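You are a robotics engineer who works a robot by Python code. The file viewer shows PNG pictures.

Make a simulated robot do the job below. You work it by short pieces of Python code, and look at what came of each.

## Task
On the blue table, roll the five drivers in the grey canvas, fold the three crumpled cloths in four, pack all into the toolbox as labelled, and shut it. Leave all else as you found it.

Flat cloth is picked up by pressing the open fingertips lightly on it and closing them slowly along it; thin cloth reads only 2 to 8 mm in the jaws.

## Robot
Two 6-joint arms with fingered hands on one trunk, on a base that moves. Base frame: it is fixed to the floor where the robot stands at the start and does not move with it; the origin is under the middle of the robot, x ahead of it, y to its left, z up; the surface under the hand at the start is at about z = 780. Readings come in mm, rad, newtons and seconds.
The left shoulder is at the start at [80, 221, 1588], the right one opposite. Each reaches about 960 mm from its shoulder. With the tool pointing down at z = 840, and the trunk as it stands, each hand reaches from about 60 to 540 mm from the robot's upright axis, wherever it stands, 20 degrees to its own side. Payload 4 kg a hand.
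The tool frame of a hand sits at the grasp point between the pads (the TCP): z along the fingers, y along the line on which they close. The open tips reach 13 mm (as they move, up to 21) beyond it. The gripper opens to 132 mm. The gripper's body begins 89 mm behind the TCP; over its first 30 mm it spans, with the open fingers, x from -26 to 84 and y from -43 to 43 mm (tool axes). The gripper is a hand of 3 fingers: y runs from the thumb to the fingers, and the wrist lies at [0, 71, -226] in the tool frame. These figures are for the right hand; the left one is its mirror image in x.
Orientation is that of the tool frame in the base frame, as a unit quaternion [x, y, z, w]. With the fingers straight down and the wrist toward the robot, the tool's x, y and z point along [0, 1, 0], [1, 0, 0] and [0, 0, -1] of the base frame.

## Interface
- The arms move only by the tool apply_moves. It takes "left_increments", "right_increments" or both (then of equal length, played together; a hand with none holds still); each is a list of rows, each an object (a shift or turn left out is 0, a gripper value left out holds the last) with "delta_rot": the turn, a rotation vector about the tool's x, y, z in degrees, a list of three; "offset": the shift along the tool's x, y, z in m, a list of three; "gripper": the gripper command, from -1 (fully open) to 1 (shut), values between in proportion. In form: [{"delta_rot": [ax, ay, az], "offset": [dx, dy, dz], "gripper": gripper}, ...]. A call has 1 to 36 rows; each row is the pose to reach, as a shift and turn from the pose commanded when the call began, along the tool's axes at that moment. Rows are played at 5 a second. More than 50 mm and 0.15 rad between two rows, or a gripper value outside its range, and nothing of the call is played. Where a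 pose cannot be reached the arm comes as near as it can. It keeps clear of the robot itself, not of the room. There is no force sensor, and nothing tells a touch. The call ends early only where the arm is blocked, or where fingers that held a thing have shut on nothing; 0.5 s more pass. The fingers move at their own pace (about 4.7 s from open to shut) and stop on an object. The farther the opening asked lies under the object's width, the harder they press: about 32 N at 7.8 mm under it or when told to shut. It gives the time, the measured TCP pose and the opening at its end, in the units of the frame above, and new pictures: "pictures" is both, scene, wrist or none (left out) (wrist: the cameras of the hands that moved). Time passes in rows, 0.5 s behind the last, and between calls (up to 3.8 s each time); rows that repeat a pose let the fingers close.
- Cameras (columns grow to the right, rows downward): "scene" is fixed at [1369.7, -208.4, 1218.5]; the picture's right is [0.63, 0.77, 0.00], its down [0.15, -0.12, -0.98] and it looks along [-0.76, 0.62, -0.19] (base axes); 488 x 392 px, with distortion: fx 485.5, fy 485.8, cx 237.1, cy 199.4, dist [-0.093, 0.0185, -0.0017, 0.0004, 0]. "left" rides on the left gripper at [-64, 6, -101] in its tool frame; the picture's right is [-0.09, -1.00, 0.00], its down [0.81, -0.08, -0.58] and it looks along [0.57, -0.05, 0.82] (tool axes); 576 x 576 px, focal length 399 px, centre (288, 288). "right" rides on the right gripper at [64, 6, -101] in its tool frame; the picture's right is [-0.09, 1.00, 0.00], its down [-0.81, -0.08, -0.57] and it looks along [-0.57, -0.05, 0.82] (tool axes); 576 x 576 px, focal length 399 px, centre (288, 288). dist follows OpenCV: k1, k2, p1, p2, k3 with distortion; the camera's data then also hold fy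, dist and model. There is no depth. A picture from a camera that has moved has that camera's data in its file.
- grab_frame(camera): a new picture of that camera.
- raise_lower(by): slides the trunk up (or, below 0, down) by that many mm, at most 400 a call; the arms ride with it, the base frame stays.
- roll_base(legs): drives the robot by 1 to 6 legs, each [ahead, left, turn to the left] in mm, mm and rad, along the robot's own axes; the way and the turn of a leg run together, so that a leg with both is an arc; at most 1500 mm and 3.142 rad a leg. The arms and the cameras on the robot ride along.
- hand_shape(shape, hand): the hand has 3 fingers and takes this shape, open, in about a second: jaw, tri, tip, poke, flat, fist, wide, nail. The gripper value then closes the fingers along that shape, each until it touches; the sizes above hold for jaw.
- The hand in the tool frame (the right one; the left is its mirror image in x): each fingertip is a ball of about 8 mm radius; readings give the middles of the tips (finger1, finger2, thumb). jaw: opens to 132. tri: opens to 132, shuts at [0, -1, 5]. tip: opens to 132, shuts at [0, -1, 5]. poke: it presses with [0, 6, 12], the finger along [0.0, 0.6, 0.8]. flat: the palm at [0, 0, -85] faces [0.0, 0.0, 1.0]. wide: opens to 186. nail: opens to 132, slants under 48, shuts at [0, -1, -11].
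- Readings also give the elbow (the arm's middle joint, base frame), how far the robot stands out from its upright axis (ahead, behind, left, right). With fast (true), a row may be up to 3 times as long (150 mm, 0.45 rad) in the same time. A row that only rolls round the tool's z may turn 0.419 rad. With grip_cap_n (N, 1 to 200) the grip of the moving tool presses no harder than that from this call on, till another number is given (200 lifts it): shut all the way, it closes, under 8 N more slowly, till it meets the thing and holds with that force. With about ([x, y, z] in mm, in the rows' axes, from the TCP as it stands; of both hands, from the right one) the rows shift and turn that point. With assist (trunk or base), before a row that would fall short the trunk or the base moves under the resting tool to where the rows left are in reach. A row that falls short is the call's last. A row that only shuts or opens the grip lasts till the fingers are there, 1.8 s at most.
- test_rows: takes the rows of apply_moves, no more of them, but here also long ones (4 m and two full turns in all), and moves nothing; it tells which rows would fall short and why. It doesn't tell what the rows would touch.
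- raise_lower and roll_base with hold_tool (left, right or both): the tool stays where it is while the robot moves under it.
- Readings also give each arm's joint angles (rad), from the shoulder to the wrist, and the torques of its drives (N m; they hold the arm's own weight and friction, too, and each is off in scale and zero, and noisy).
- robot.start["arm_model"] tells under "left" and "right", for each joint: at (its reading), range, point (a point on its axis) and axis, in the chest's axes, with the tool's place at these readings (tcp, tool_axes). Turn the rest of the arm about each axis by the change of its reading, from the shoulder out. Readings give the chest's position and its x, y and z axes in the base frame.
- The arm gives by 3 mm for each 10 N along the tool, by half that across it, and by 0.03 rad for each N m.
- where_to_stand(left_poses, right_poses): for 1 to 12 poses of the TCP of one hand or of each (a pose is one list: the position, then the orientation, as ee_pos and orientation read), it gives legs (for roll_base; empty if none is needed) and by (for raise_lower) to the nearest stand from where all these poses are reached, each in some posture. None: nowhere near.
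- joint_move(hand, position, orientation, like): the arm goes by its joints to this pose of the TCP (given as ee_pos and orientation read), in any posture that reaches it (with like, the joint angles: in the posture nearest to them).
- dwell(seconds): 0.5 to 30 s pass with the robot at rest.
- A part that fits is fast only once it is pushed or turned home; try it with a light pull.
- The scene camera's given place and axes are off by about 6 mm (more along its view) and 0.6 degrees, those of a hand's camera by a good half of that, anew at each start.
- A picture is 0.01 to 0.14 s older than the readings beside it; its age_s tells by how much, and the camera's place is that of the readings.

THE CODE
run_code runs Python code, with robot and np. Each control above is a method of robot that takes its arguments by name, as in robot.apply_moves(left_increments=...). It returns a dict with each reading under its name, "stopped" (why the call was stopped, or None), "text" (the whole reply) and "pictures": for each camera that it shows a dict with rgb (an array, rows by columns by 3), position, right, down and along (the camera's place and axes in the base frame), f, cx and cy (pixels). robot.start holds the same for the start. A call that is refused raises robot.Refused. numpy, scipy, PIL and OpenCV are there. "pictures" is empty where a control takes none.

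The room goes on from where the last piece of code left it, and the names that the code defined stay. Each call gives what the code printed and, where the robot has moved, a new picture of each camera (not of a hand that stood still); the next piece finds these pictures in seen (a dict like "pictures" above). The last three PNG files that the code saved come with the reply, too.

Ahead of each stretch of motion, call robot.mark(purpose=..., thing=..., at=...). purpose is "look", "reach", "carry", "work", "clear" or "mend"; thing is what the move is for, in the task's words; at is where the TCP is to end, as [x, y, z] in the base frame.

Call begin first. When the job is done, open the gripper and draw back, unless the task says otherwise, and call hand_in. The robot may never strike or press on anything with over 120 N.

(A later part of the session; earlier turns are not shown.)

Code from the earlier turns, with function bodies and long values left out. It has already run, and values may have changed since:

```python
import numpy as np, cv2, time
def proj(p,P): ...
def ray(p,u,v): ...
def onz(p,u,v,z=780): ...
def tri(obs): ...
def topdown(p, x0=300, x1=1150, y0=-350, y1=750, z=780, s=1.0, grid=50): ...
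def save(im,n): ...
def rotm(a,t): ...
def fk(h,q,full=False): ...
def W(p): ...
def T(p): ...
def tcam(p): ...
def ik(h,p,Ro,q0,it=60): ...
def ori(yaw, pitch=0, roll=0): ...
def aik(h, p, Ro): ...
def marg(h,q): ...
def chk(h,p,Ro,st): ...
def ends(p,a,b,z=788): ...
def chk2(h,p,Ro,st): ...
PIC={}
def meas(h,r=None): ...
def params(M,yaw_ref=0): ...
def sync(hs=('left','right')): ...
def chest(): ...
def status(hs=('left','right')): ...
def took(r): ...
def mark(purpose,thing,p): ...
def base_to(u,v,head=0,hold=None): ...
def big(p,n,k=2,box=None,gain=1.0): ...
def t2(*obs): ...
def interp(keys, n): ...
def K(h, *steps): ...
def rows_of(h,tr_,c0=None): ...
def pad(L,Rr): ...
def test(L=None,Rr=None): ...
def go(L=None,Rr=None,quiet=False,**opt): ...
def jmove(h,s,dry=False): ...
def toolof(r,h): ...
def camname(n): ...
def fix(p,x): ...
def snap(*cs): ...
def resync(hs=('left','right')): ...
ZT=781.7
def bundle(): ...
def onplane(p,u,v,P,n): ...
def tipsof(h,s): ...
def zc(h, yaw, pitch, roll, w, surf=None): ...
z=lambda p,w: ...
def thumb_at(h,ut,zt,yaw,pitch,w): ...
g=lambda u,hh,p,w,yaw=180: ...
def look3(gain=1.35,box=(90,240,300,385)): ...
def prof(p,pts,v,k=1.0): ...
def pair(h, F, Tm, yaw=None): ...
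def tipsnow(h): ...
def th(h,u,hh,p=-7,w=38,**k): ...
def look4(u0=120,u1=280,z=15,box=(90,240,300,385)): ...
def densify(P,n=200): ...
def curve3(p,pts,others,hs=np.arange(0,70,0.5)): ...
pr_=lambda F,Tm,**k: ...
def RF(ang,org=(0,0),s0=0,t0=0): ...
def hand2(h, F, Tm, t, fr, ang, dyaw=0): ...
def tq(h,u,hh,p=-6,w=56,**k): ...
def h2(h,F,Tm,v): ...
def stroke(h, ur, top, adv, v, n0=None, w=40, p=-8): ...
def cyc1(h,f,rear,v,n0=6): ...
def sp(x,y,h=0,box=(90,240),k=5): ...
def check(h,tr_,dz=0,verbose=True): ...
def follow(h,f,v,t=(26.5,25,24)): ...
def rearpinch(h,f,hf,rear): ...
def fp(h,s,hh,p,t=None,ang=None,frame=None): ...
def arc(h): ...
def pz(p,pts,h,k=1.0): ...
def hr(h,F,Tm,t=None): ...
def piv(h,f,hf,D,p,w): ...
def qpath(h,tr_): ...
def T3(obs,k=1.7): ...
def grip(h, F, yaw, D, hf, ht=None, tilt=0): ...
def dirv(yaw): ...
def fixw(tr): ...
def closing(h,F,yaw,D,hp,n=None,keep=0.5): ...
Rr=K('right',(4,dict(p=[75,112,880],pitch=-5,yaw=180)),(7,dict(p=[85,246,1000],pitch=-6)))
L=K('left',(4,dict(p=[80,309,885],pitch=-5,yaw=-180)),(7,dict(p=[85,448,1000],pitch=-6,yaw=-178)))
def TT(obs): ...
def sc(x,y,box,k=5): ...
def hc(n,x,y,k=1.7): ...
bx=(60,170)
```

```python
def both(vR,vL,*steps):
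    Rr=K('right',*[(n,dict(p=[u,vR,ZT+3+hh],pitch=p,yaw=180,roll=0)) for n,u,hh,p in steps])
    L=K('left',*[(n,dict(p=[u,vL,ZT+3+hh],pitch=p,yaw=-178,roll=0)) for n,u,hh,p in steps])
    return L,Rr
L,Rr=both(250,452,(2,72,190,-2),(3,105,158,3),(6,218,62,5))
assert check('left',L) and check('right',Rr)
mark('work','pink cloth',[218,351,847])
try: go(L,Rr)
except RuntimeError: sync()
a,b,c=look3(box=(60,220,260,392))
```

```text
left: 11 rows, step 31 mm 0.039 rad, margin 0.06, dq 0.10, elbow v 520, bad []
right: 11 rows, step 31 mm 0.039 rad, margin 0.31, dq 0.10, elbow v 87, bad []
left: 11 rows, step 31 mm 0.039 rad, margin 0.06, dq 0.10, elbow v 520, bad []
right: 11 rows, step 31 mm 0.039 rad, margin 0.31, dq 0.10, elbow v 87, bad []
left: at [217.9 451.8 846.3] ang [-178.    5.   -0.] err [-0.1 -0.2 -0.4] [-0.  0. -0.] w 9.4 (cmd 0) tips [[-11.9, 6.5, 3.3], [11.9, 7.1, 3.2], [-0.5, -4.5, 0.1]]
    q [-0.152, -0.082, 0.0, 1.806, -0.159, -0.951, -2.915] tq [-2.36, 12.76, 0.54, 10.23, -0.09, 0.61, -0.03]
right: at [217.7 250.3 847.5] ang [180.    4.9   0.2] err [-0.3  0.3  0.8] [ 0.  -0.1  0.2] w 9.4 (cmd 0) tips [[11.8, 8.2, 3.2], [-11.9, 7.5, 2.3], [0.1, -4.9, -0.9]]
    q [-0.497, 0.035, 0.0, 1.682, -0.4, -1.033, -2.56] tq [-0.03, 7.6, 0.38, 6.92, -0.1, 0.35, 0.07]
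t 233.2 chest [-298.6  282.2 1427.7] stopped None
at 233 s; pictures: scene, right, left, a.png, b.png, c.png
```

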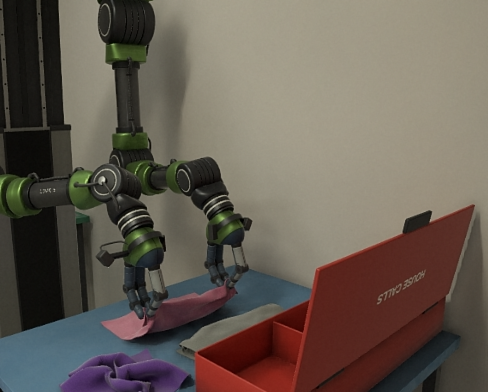

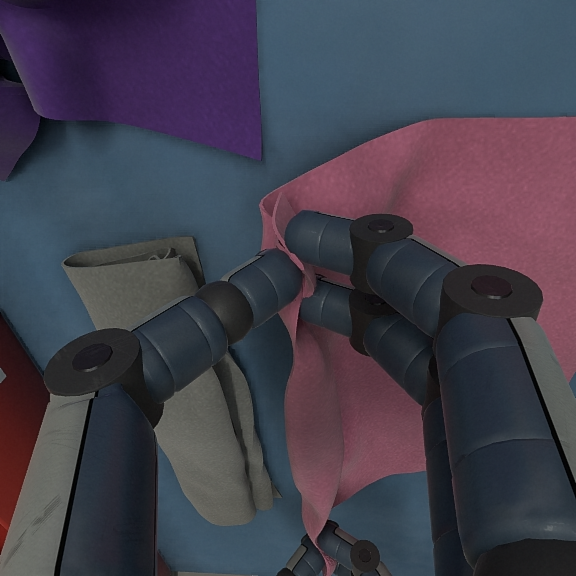

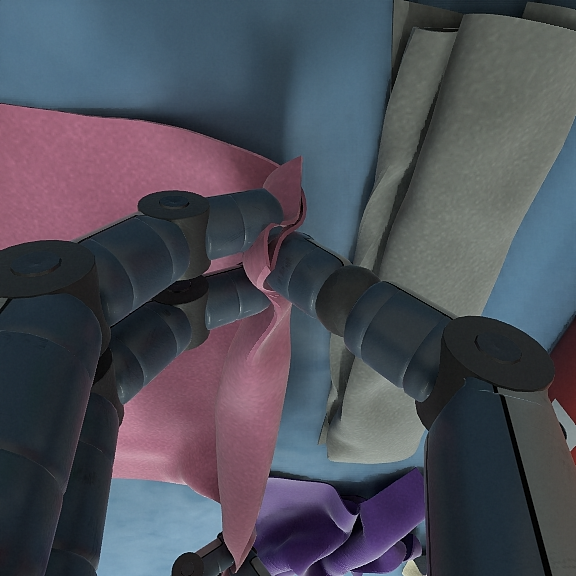

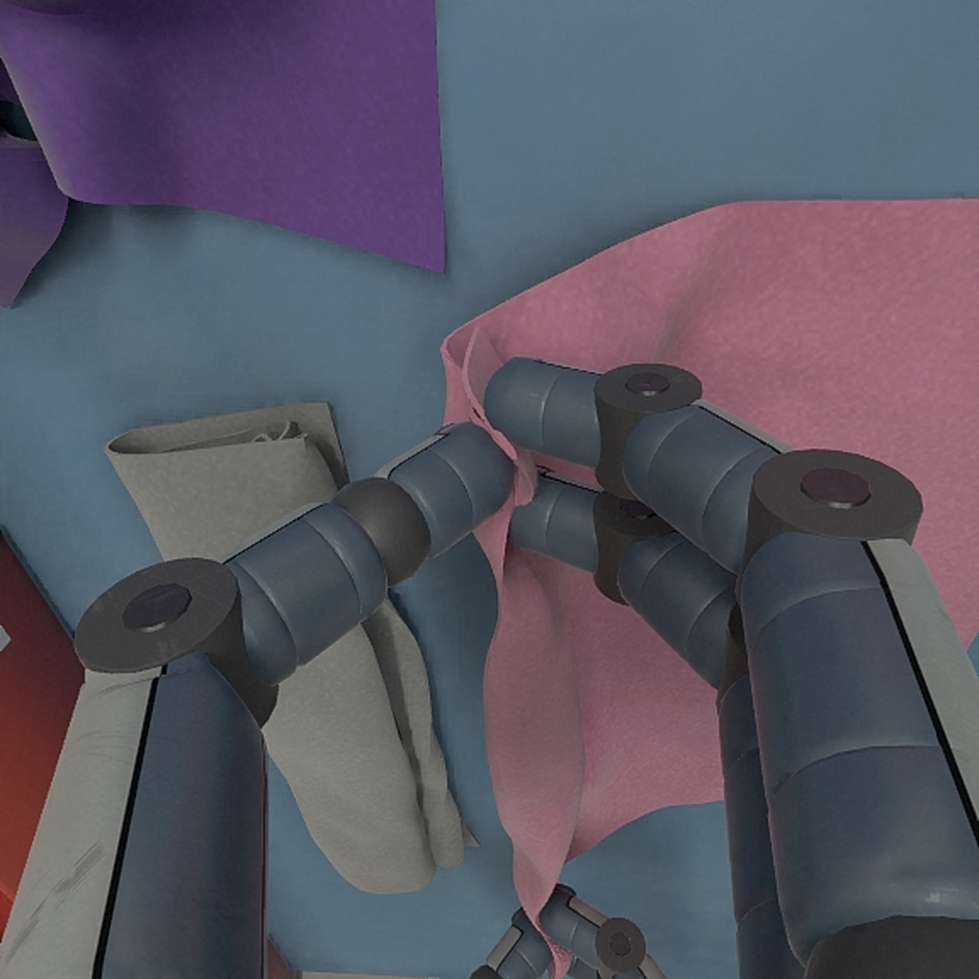

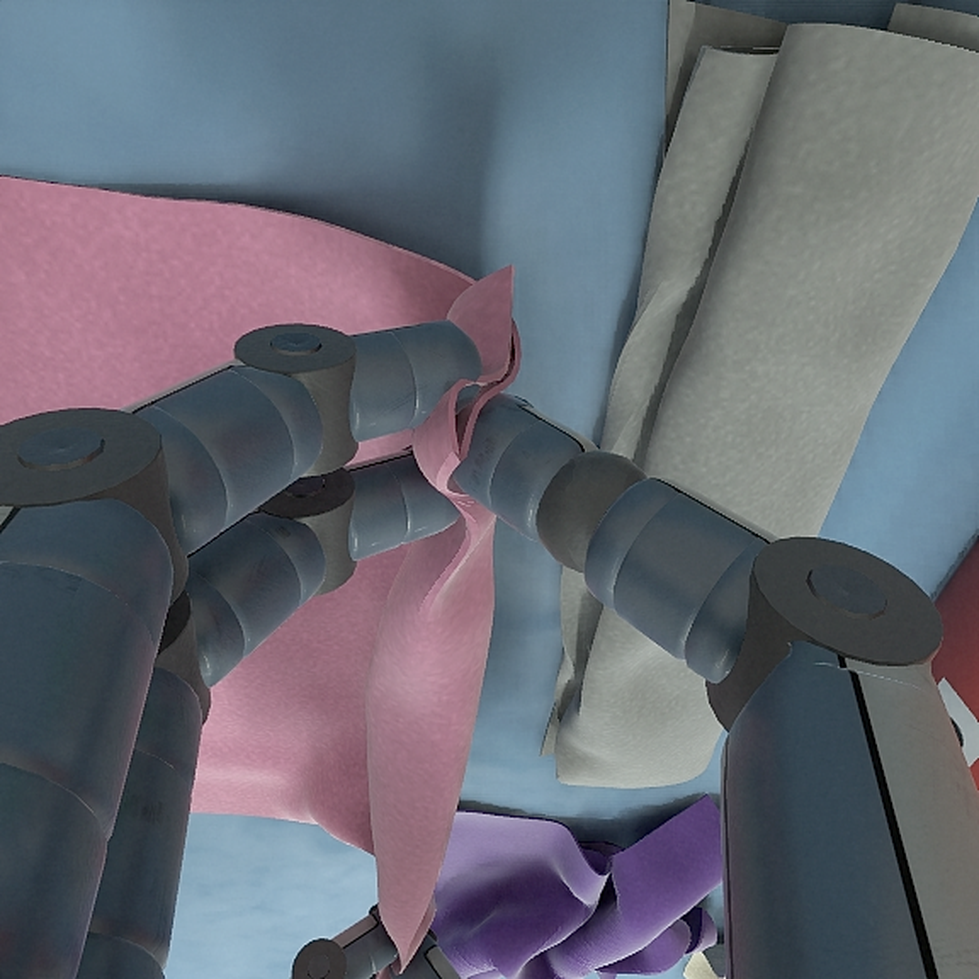

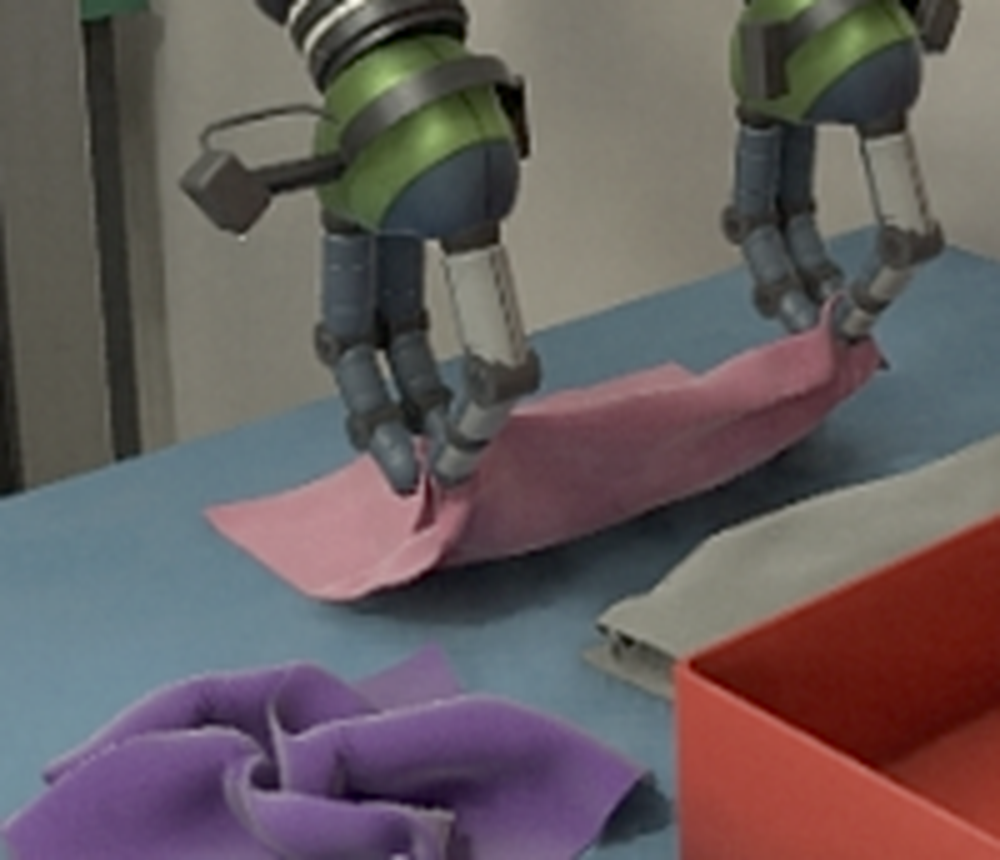

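```python
bx=(60,220)
print(sp(203,511,1,bx),sp(674,363,1,bx),pz(a,[(975,200),(740,202),(975,645),(720,802)],1,1.7),pz(b,[(2,177),(200,200),(190,810)],1,1.7))
big(a,'a.png',7,(55,225,215,300),gain=1.7)
```

```text
[70.0, 233.0, 1.0] [81.0, 476.0, 1.0] [[114.0, 226.0], [164.0, 223.0], [71.0, 371.0], [145.0, 470.0]] [[121.0, 471.0], [160.0, 471.0], [130.0, 230.0]]
at 233 s; pictures: a.png
```

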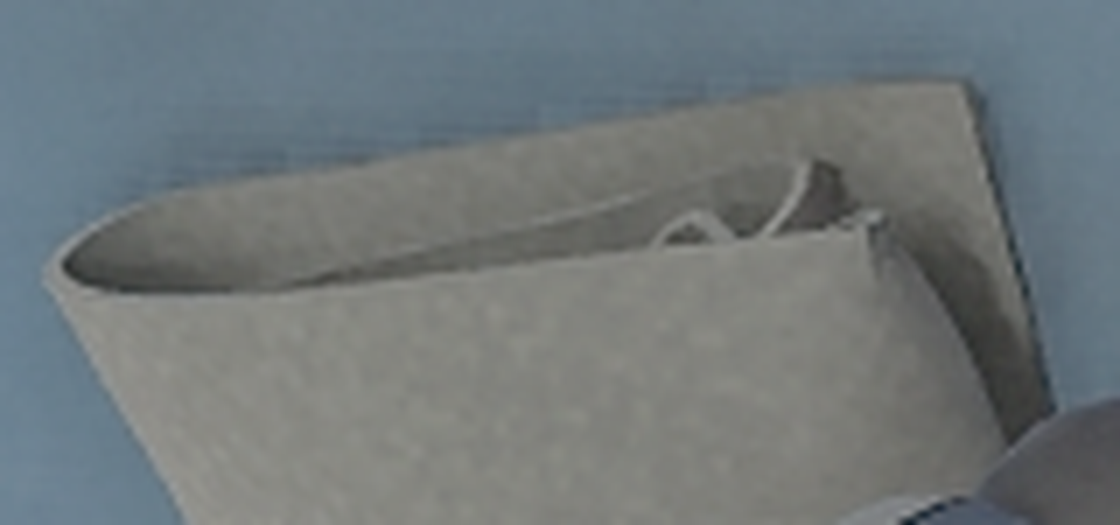

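```python
def fold1(h,u0,v,yaw):
    P=lambda u,hh,p:dict(p=[u,v,ZT+3+hh],pitch=p,yaw=yaw,roll=0)
    ang=yaw-180 if h=='right' else yaw+180
    def rel(D,p):
        tu=u0+72;return hand2(h,(tu-D*np.cos(np.radians(p)),11+D*np.sin(np.radians(p))),(tu,11),0,RF(0,(0,v)),0)
    o=rel(52,16);o['yaw']=yaw
    return K(h,(2,P(u0+118,64,-2)),(2,P(u0+82,54,-9)),(2,P(u0+50,35,-15)),(3,P(u0+66,12.5,-15)),(7,o),(3,dict(dz=36,du=-8,pitch=-6)))
Rr=fold1('right',70,246,180);L=fold1('left',75,447,-177)
print(np.round(Rr,1))
print(check('left',L),check('right',Rr))
```

```text
[[205.2 247.8 847.8 180.    1.9   0.    0. ]
 [188.  246.  848.7 180.   -2.    0.    0. ]
 [170.1 246.  845.3 180.   -5.6   0.    0. ]
 [152.  246.  838.7 180.   -9.    0.    0. ]
 [131.8 246.  829.7 180.  -12.8   0.    0. ]
 [120.  246.  819.7 180.  -15.    0.    0. ]
 [124.1 246.  810.1 180.  -15.    0.    0. ]
 [131.9 246.  801.2 180.  -15.    0.    0. ]
 [136.  246.  797.2 180.  -15.    0.    0. ]
 [135.3 246.  797.3 180.  -15.1   0.    5.1]
 [133.5 246.  797.7 180.  -15.4   0.   10.2]
 [130.8 246.  798.4 180.  -15.8   0.   15.3]
 [127.6 246.  799.4 180.  -16.3   0.   20.5]
 [124.2 246.  800.7 180.  -16.7   0.   25.6]
 [120.9 246.  802.3 180.  -17.    0.   30.7]
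 [117.9 246.  804.2 180.  -17.1   0.   35.8]
 [114.9 246.  813.6 180.  -14.5   0.   35.8]
 [111.8 246.  829.7 180.   -9.4   0.   35.8]
 [109.9 246.  840.2 180.   -6.    0.   35.8]]
left: 19 rows, step 22 mm 0.089 rad, margin 0.09, dq 0.10, elbow v 511, bad []
right: 19 rows, step 22 mm 0.089 rad, margin 0.38, dq 0.10, elbow v 86, bad []
True True
at 233 s; pictures: none, as the robot has not moved
```

```python
mark('work','pink cloth',[138,346,797])
try: go(L[:9],Rr[:9])
except RuntimeError: sync()
Lk,Rk=L[9:],Rr[9:]
a,b,c=look3(box=(60,250,240,392))
```

```text
left: 9 rows, step 22 mm 0.069 rad, margin 0.09, dq 0.09, elbow v 502, bad []
right: 9 rows, step 22 mm 0.069 rad, margin 0.38, dq 0.07, elbow v 86, bad []
left: at [141.3 446.8 797.4] ang [-177.1  -15.1    0.1] err [ 0.3 -0.2  0.2] [-0.1 -0.1  0.1] w 9.4 (cmd 0) tips [[-11.9, 6.5, 3.3], [11.9, 7.1, 3.2], [-0.5, -4.5, 0.1]]
    q [-0.169, -0.066, 0.0, 1.698, -0.113, -1.211, -2.908] tq [-2.96, 11.9, 0.22, 8.78, -0.23, 0.34, 0.06]
right: at [135.8 246.8 797.4] ang [180.1 -15.    0.1] err [-0.2  0.8  0.2] [ 0.1 -0.   0.1] w 9.4 (cmd 0) tips [[11.8, 8.2, 3.2], [-11.9, 7.5, 2.3], [0.1, -4.9, -0.9]]
    q [-0.492, 0.028, 0.0, 1.595, -0.211, -1.239, -2.62] tq [0.75, 7.72, -0.58, 6.28, -0.04, 0.18, -0.03]
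t 235.4 chest [-299.   282.2 1427.7] stopped None
at 235 s; pictures: scene, right, left, a.png, b.png, c.png
```

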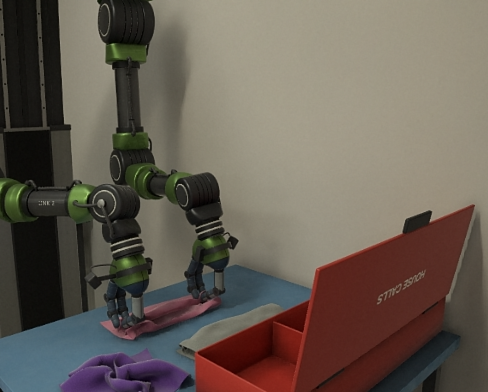

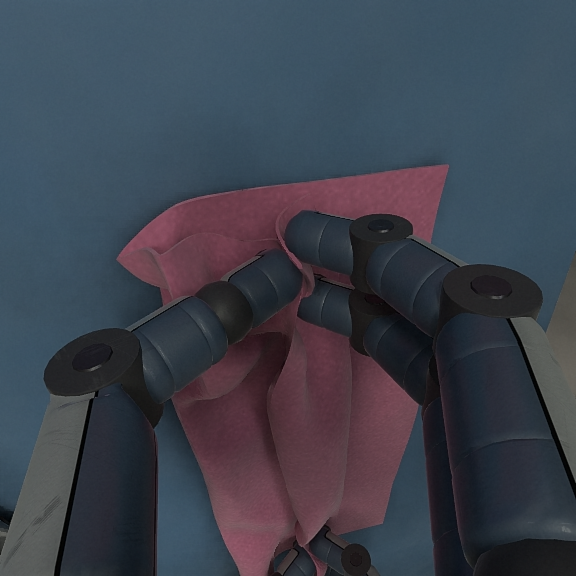

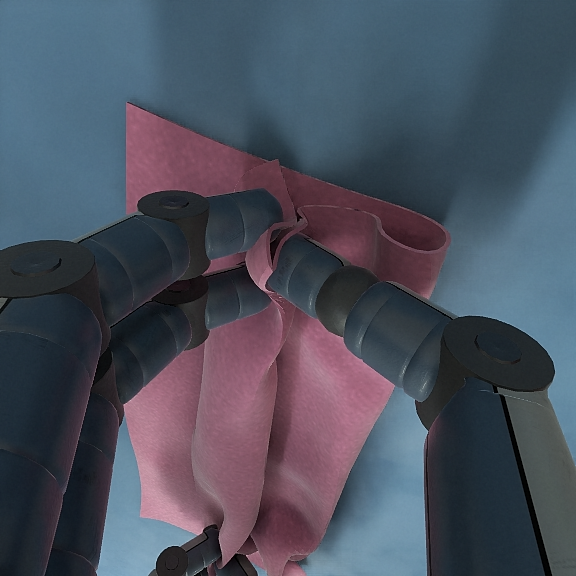

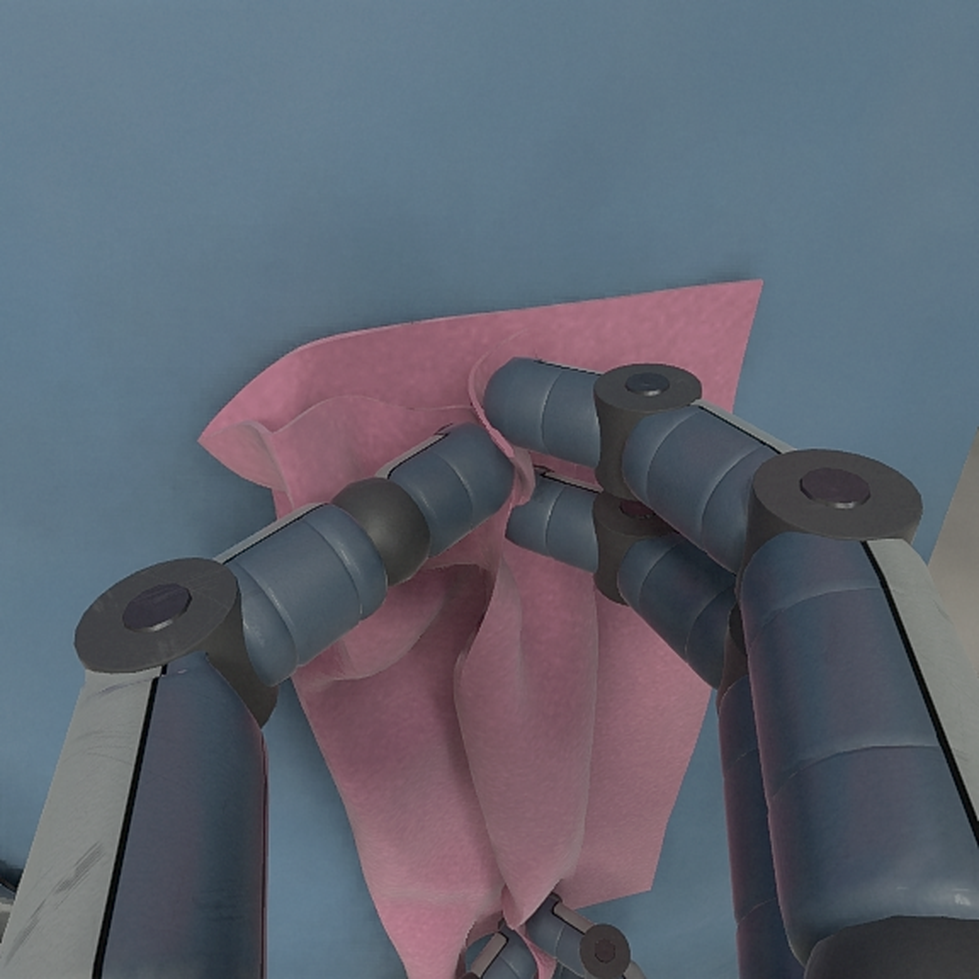

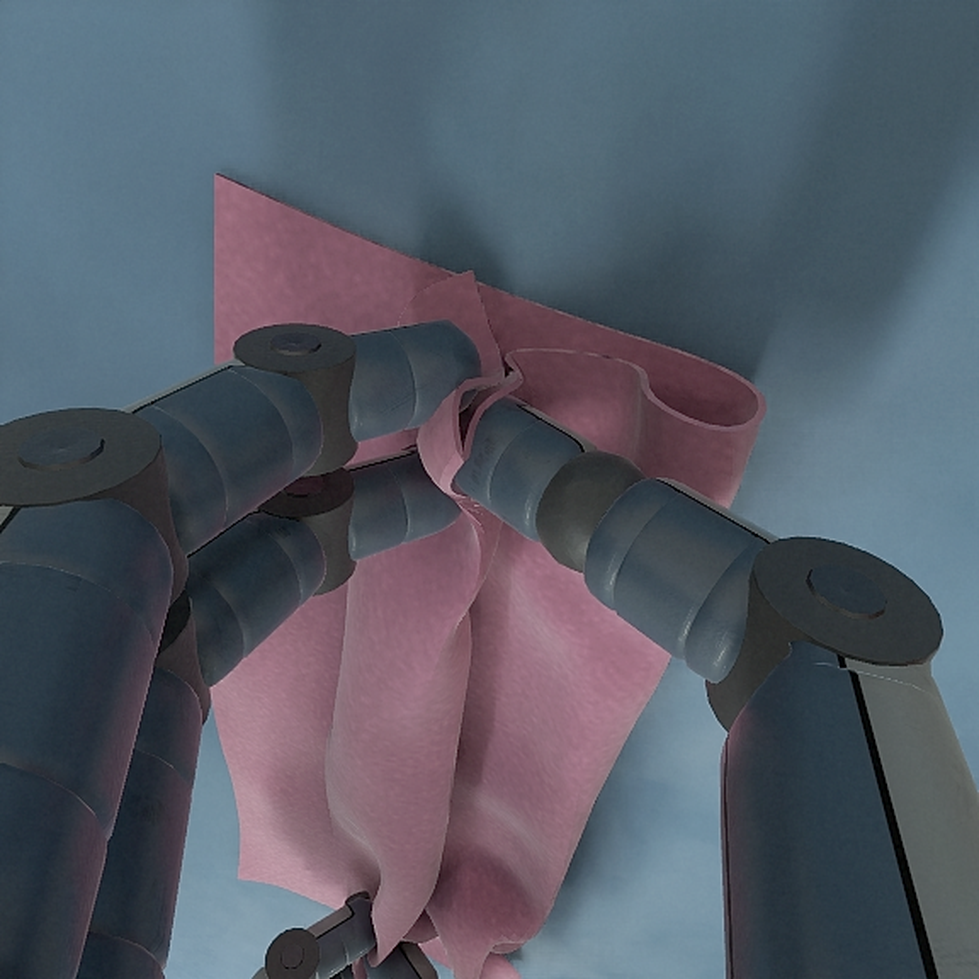

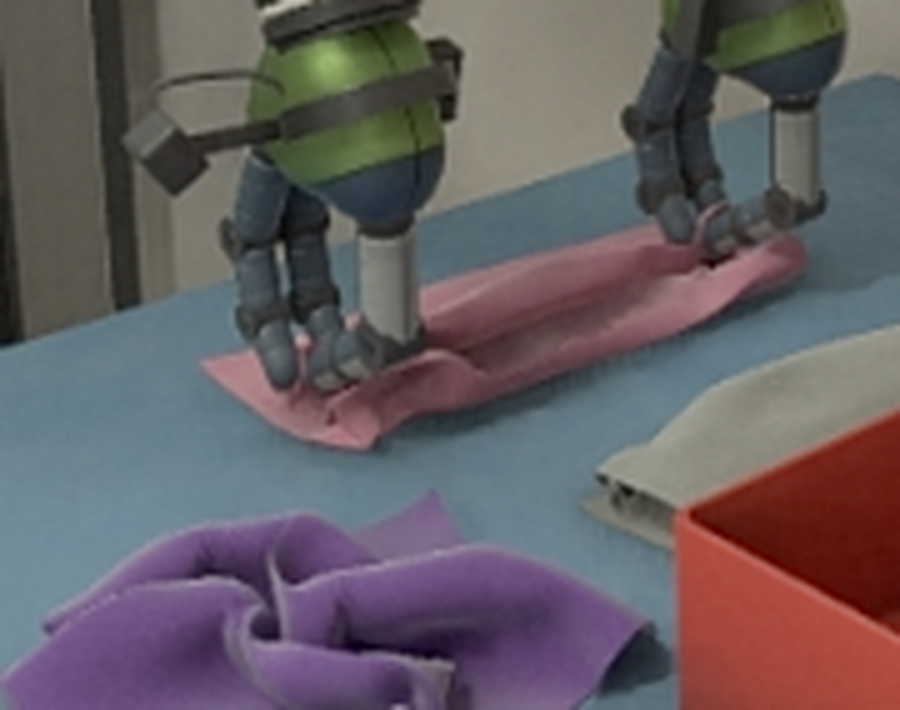

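```python
mark('clear','pink cloth',[112,346,840])
try: go(Lk,Rk)
except RuntimeError: sync()
a,b,c=look3(box=(60,250,240,392))
```

```text
left: 10 rows, step 16 mm 0.089 rad, margin 0.09, dq 0.10, elbow v 511, bad []
right: 10 rows, step 16 mm 0.089 rad, margin 0.38, dq 0.10, elbow v 85, bad []
left: at [115.6 447.  840. ] ang [-176.9   -6.    -0.2] err [ 0.6  0.  -0.2] [ 0.1 -0.  -0.2] w 34.7 (cmd 36) tips [[-11.8, 26.0, 5.7], [12.0, 26.1, 4.3], [0.0, -26.3, 5.2]]
    q [-0.202, -0.23, 0.0, 1.965, -0.159, -1.161, -2.866] tq [-2.91, 7.33, 0.31, 10.18, -0.2, 0.33, 0.1]
right: at [110.1 246.9 839.9] ang [180.   -6.1  -0.1] err [ 0.1  0.9 -0.3] [ 0.  -0.1 -0.1] w 36.0 (cmd 36) tips [[12.2, 26.0, 5.0], [-12.5, 25.9, 5.1], [0.2, -26.5, 4.1]]
    q [-0.581, -0.113, 0.0, 1.857, -0.33, -1.248, -2.536] tq [1.15, 6.11, -0.27, 7.1, -0.03, 0.19, -0.06]
t 238.0 chest [-299.   282.3 1427.7] stopped None
at 238 s; pictures: scene, right, left, a.png, b.png, c.png
```

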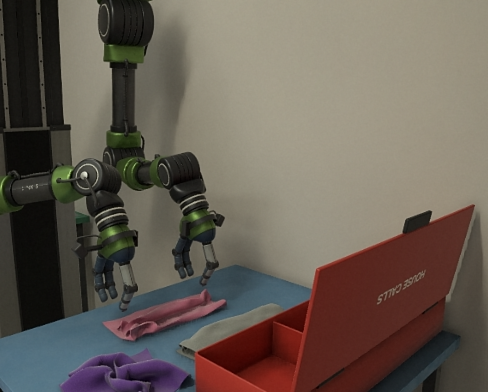

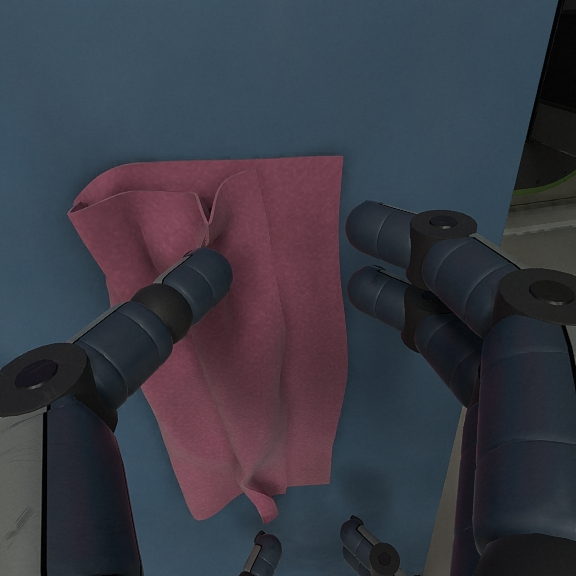

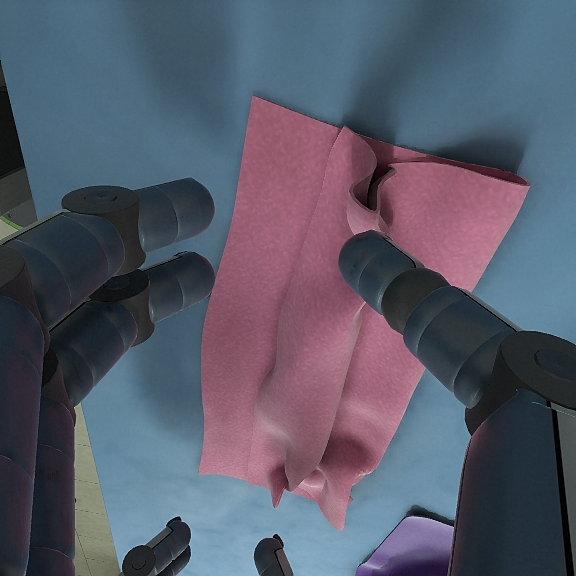

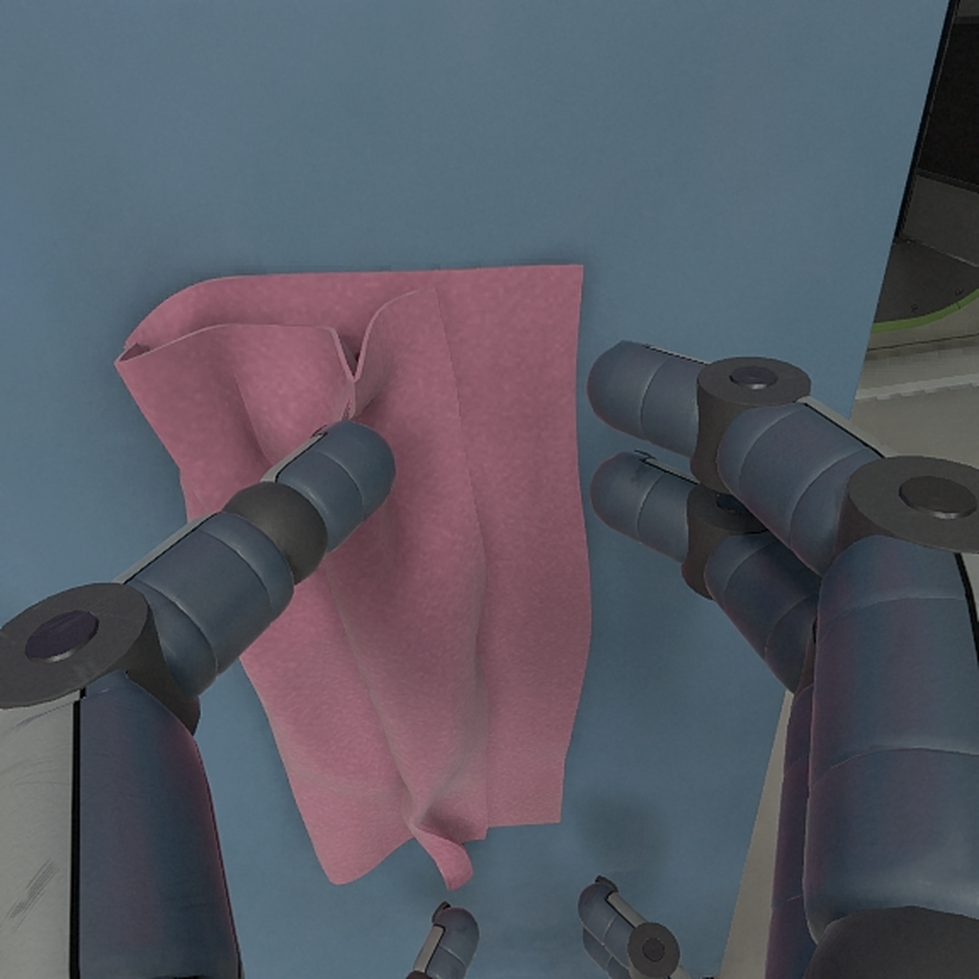

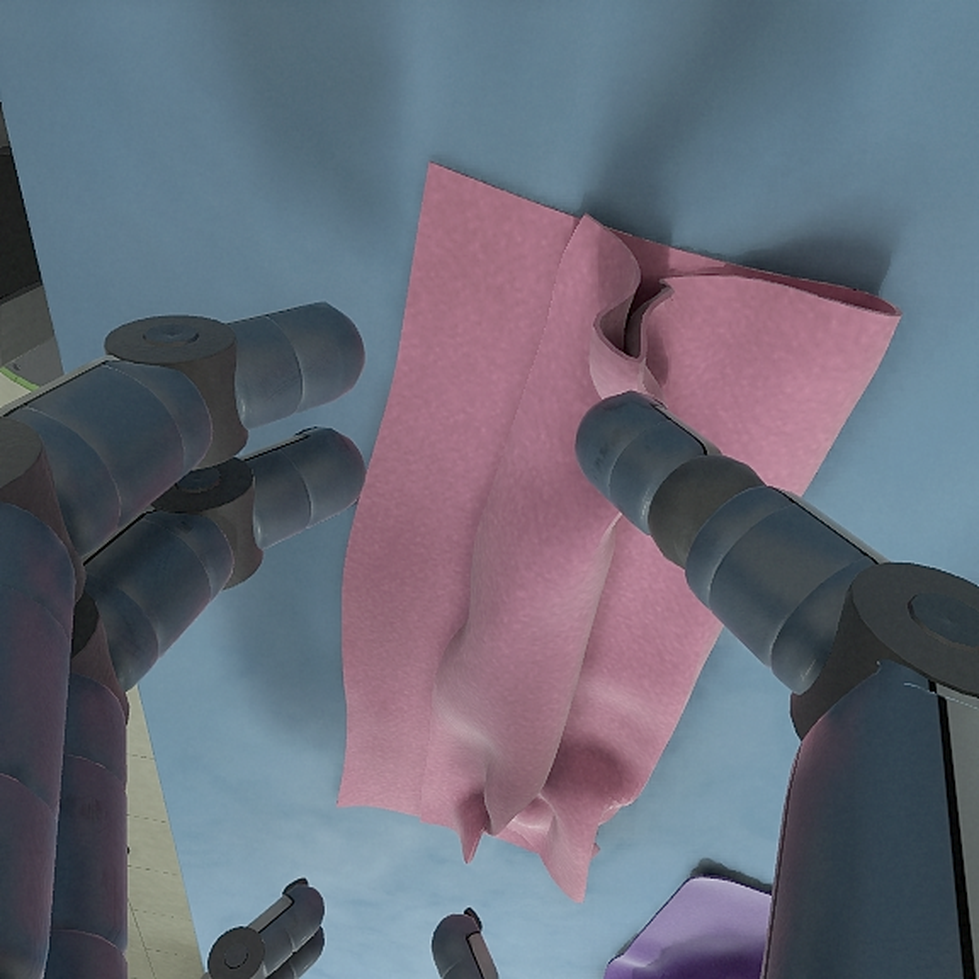

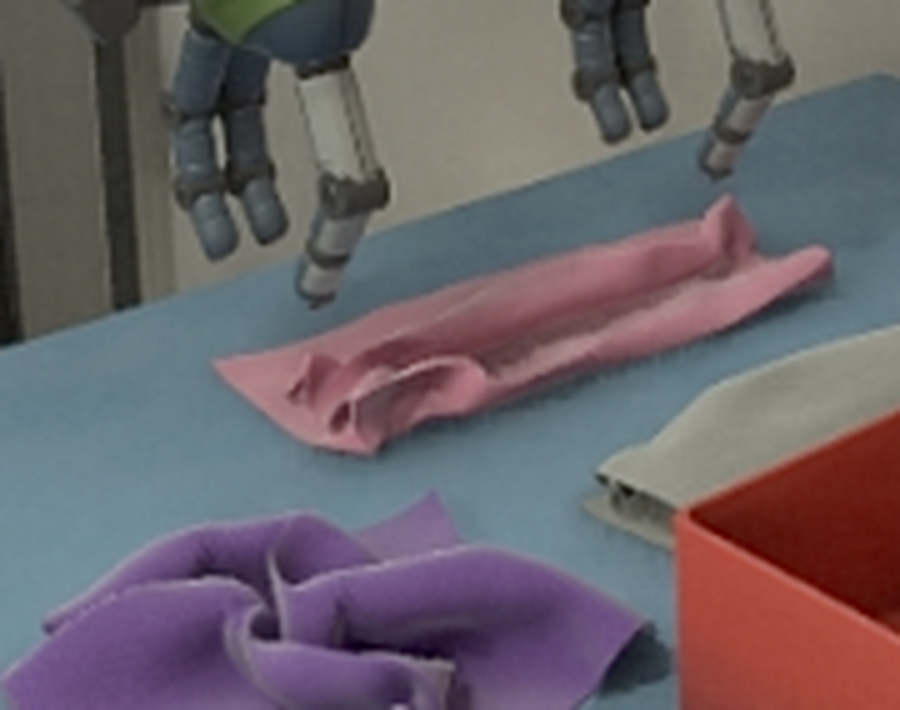

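```python
save(np.vstack([topdown(a,50,220,200,500,z=ZT+3,s=3.2,grid=10),topdown(b,50,220,200,500,z=ZT+3,s=3.2,grid=10)]),'a.png')
print('right: corner',pz(a,[(435,287),(582,265),(460,410),(483,560)],2,1.7),'feet',pz(a,[(368,325),(333,328)],4,1.7))
print('left: corner',pz(b,[(586,213),(430,162),(545,340),(480,520)],2,1.7),'feet',pz(b,[(638,265),(668,285)],4,1.7))
print('crest R',T3([(a,354,380),(b,470,862)]),'crest L',T3([(a,455,889),(b,632,358)]))
print('fold end R',T3([(a,117,362),(b,583,902)]),'fold end L',T3([(a,335,883),(b,900,316)]))
big(a,'b.png',6,(55,140,230,300),gain=1.5)
big(b,'c.png',6,(240,420,400,545),gain=1.0)
```

```text
right: corner [[117.0, 230.0], [81.0, 229.0], [115.0, 263.0], [114.0, 316.0]] feet [[134.0, 236.0], [142.0, 236.0]]
left: corner [[129.0, 475.0], [95.0, 480.0], [126.0, 446.0], [119.0, 389.0]] feet [[143.0, 467.0], [150.0, 464.0]]
crest R ([137.5, 241.9, 21.9], [0.7, 0.4]) crest L ([142.2, 456.4, 30.3], [0.4, 0.7])
fold end R ([184.2, 230.3, 23.2], [0.8, 0.4]) fold end L ([194.1, 469.2, 14.5], [1.7, 3.5])
at 238 s; pictures: a.png, b.png, c.png
```

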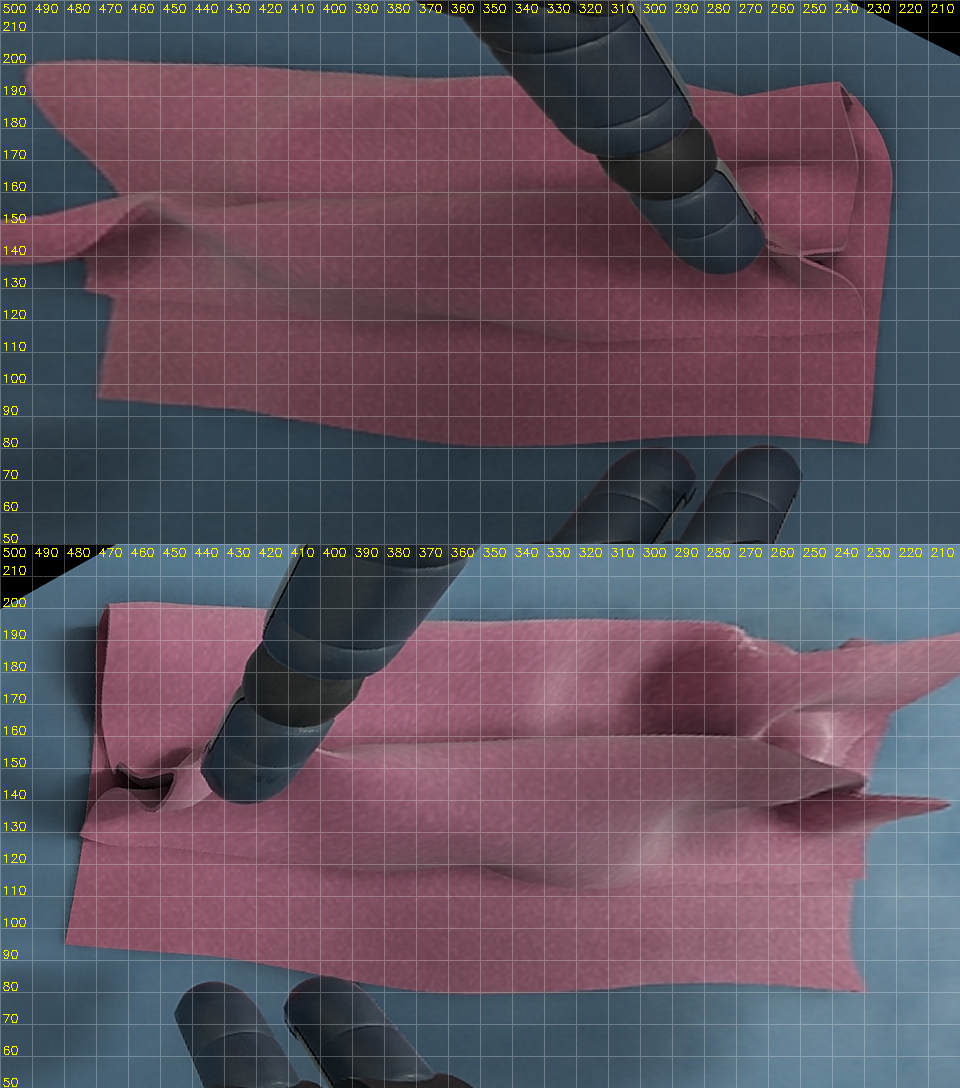

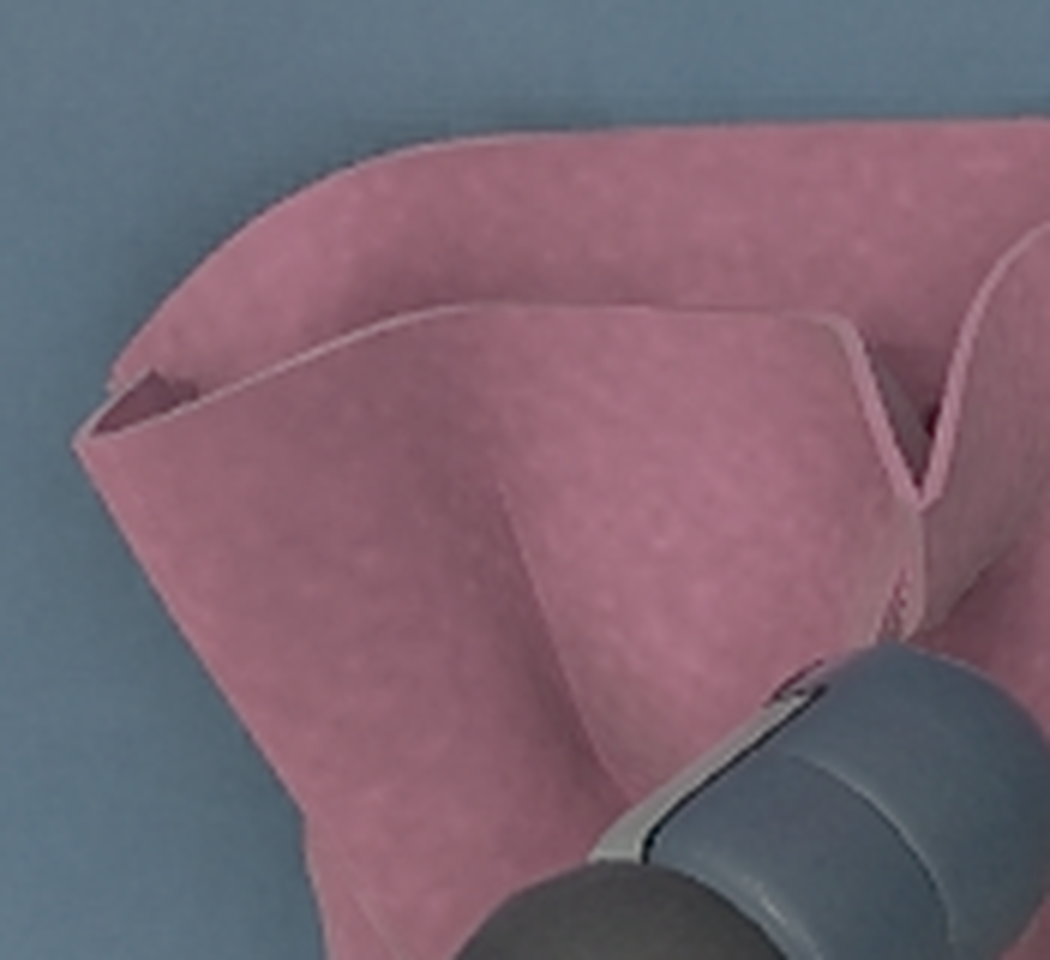

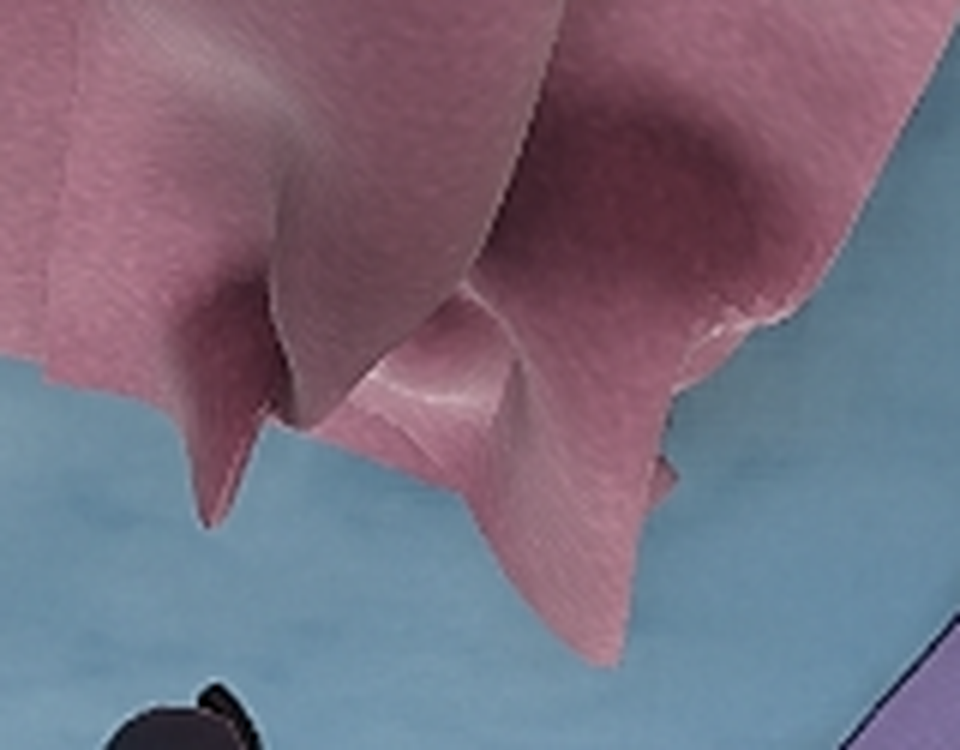

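```python
def unpinch(h,Tuv,yaw,D0,D1,hf=8.8,ht=8.4,n0=4,n=None):
    Tuv=np.array(Tuv,float);g=lambda D,a,b_:grip(h,Tuv+dirv(yaw)*D,yaw,D,a,b_)
    return [(n0,g(D0,24,24)),(2,g(D0,hf,ht)),(n or int(round((D1-D0)/4.5)),g(D1,hf,ht)),(2,{})]
Rr=K('right',*unpinch('right',(160,247),180,39,80,n=11));L=K('left',*unpinch('left',(168,453),-177,36,85,n=11))
assert check('left',L) and check('right',Rr)
mark('work','pink cloth',[122,349,794])
try: go(L,Rr)
except RuntimeError: sync()
a,b,c=look3(box=(60,250,240,392))
```

```text
left: 19 rows, step 14 mm 0.026 rad, margin 0.13, dq 0.05, elbow v 512, bad []
right: 19 rows, step 13 mm 0.027 rad, margin 0.47, dq 0.05, elbow v 67, bad []
left: 19 rows, step 14 mm 0.026 rad, margin 0.13, dq 0.05, elbow v 512, bad []
right: 19 rows, step 13 mm 0.027 rad, margin 0.47, dq 0.05, elbow v 67, bad []
left: at [126.5 450.2 795.9] ang [-176.8   -0.5    0.2] err [ 1.2 -0.5  1.2] [0.2 0.5 0.2] w 69.2 (cmd 69) tips [[-12.3, 42.5, 4.7], [11.5, 41.9, 5.0], [0.0, -43.7, 3.9]]
    q [-0.202, -0.257, 0.0, 1.843, -0.209, -0.923, -2.815] tq [-2.93, 5.07, 0.1, 8.13, 0.07, -0.22, 0.02]
right: at [120.2 247.5 796.1] ang [180.   -0.8  -0.1] err [0.5 0.5 1.4] [ 0.   0.2 -0.1] w 64.8 (cmd 64) tips [[11.3, 40.6, 4.9], [-12.1, 39.9, 5.1], [0.2, -42.6, 4.1]]
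    q [-0.6, -0.134, 0.0, 1.733, -0.424, -1.049, -2.435] tq [-0.25, 3.54, -0.78, 4.82, 0.09, 0.0, -0.03]
t 242.6 chest [-299.8  282.1 1427.7] stopped None
at 243 s; pictures: scene, right, left, a.png, b.png, c.png
```

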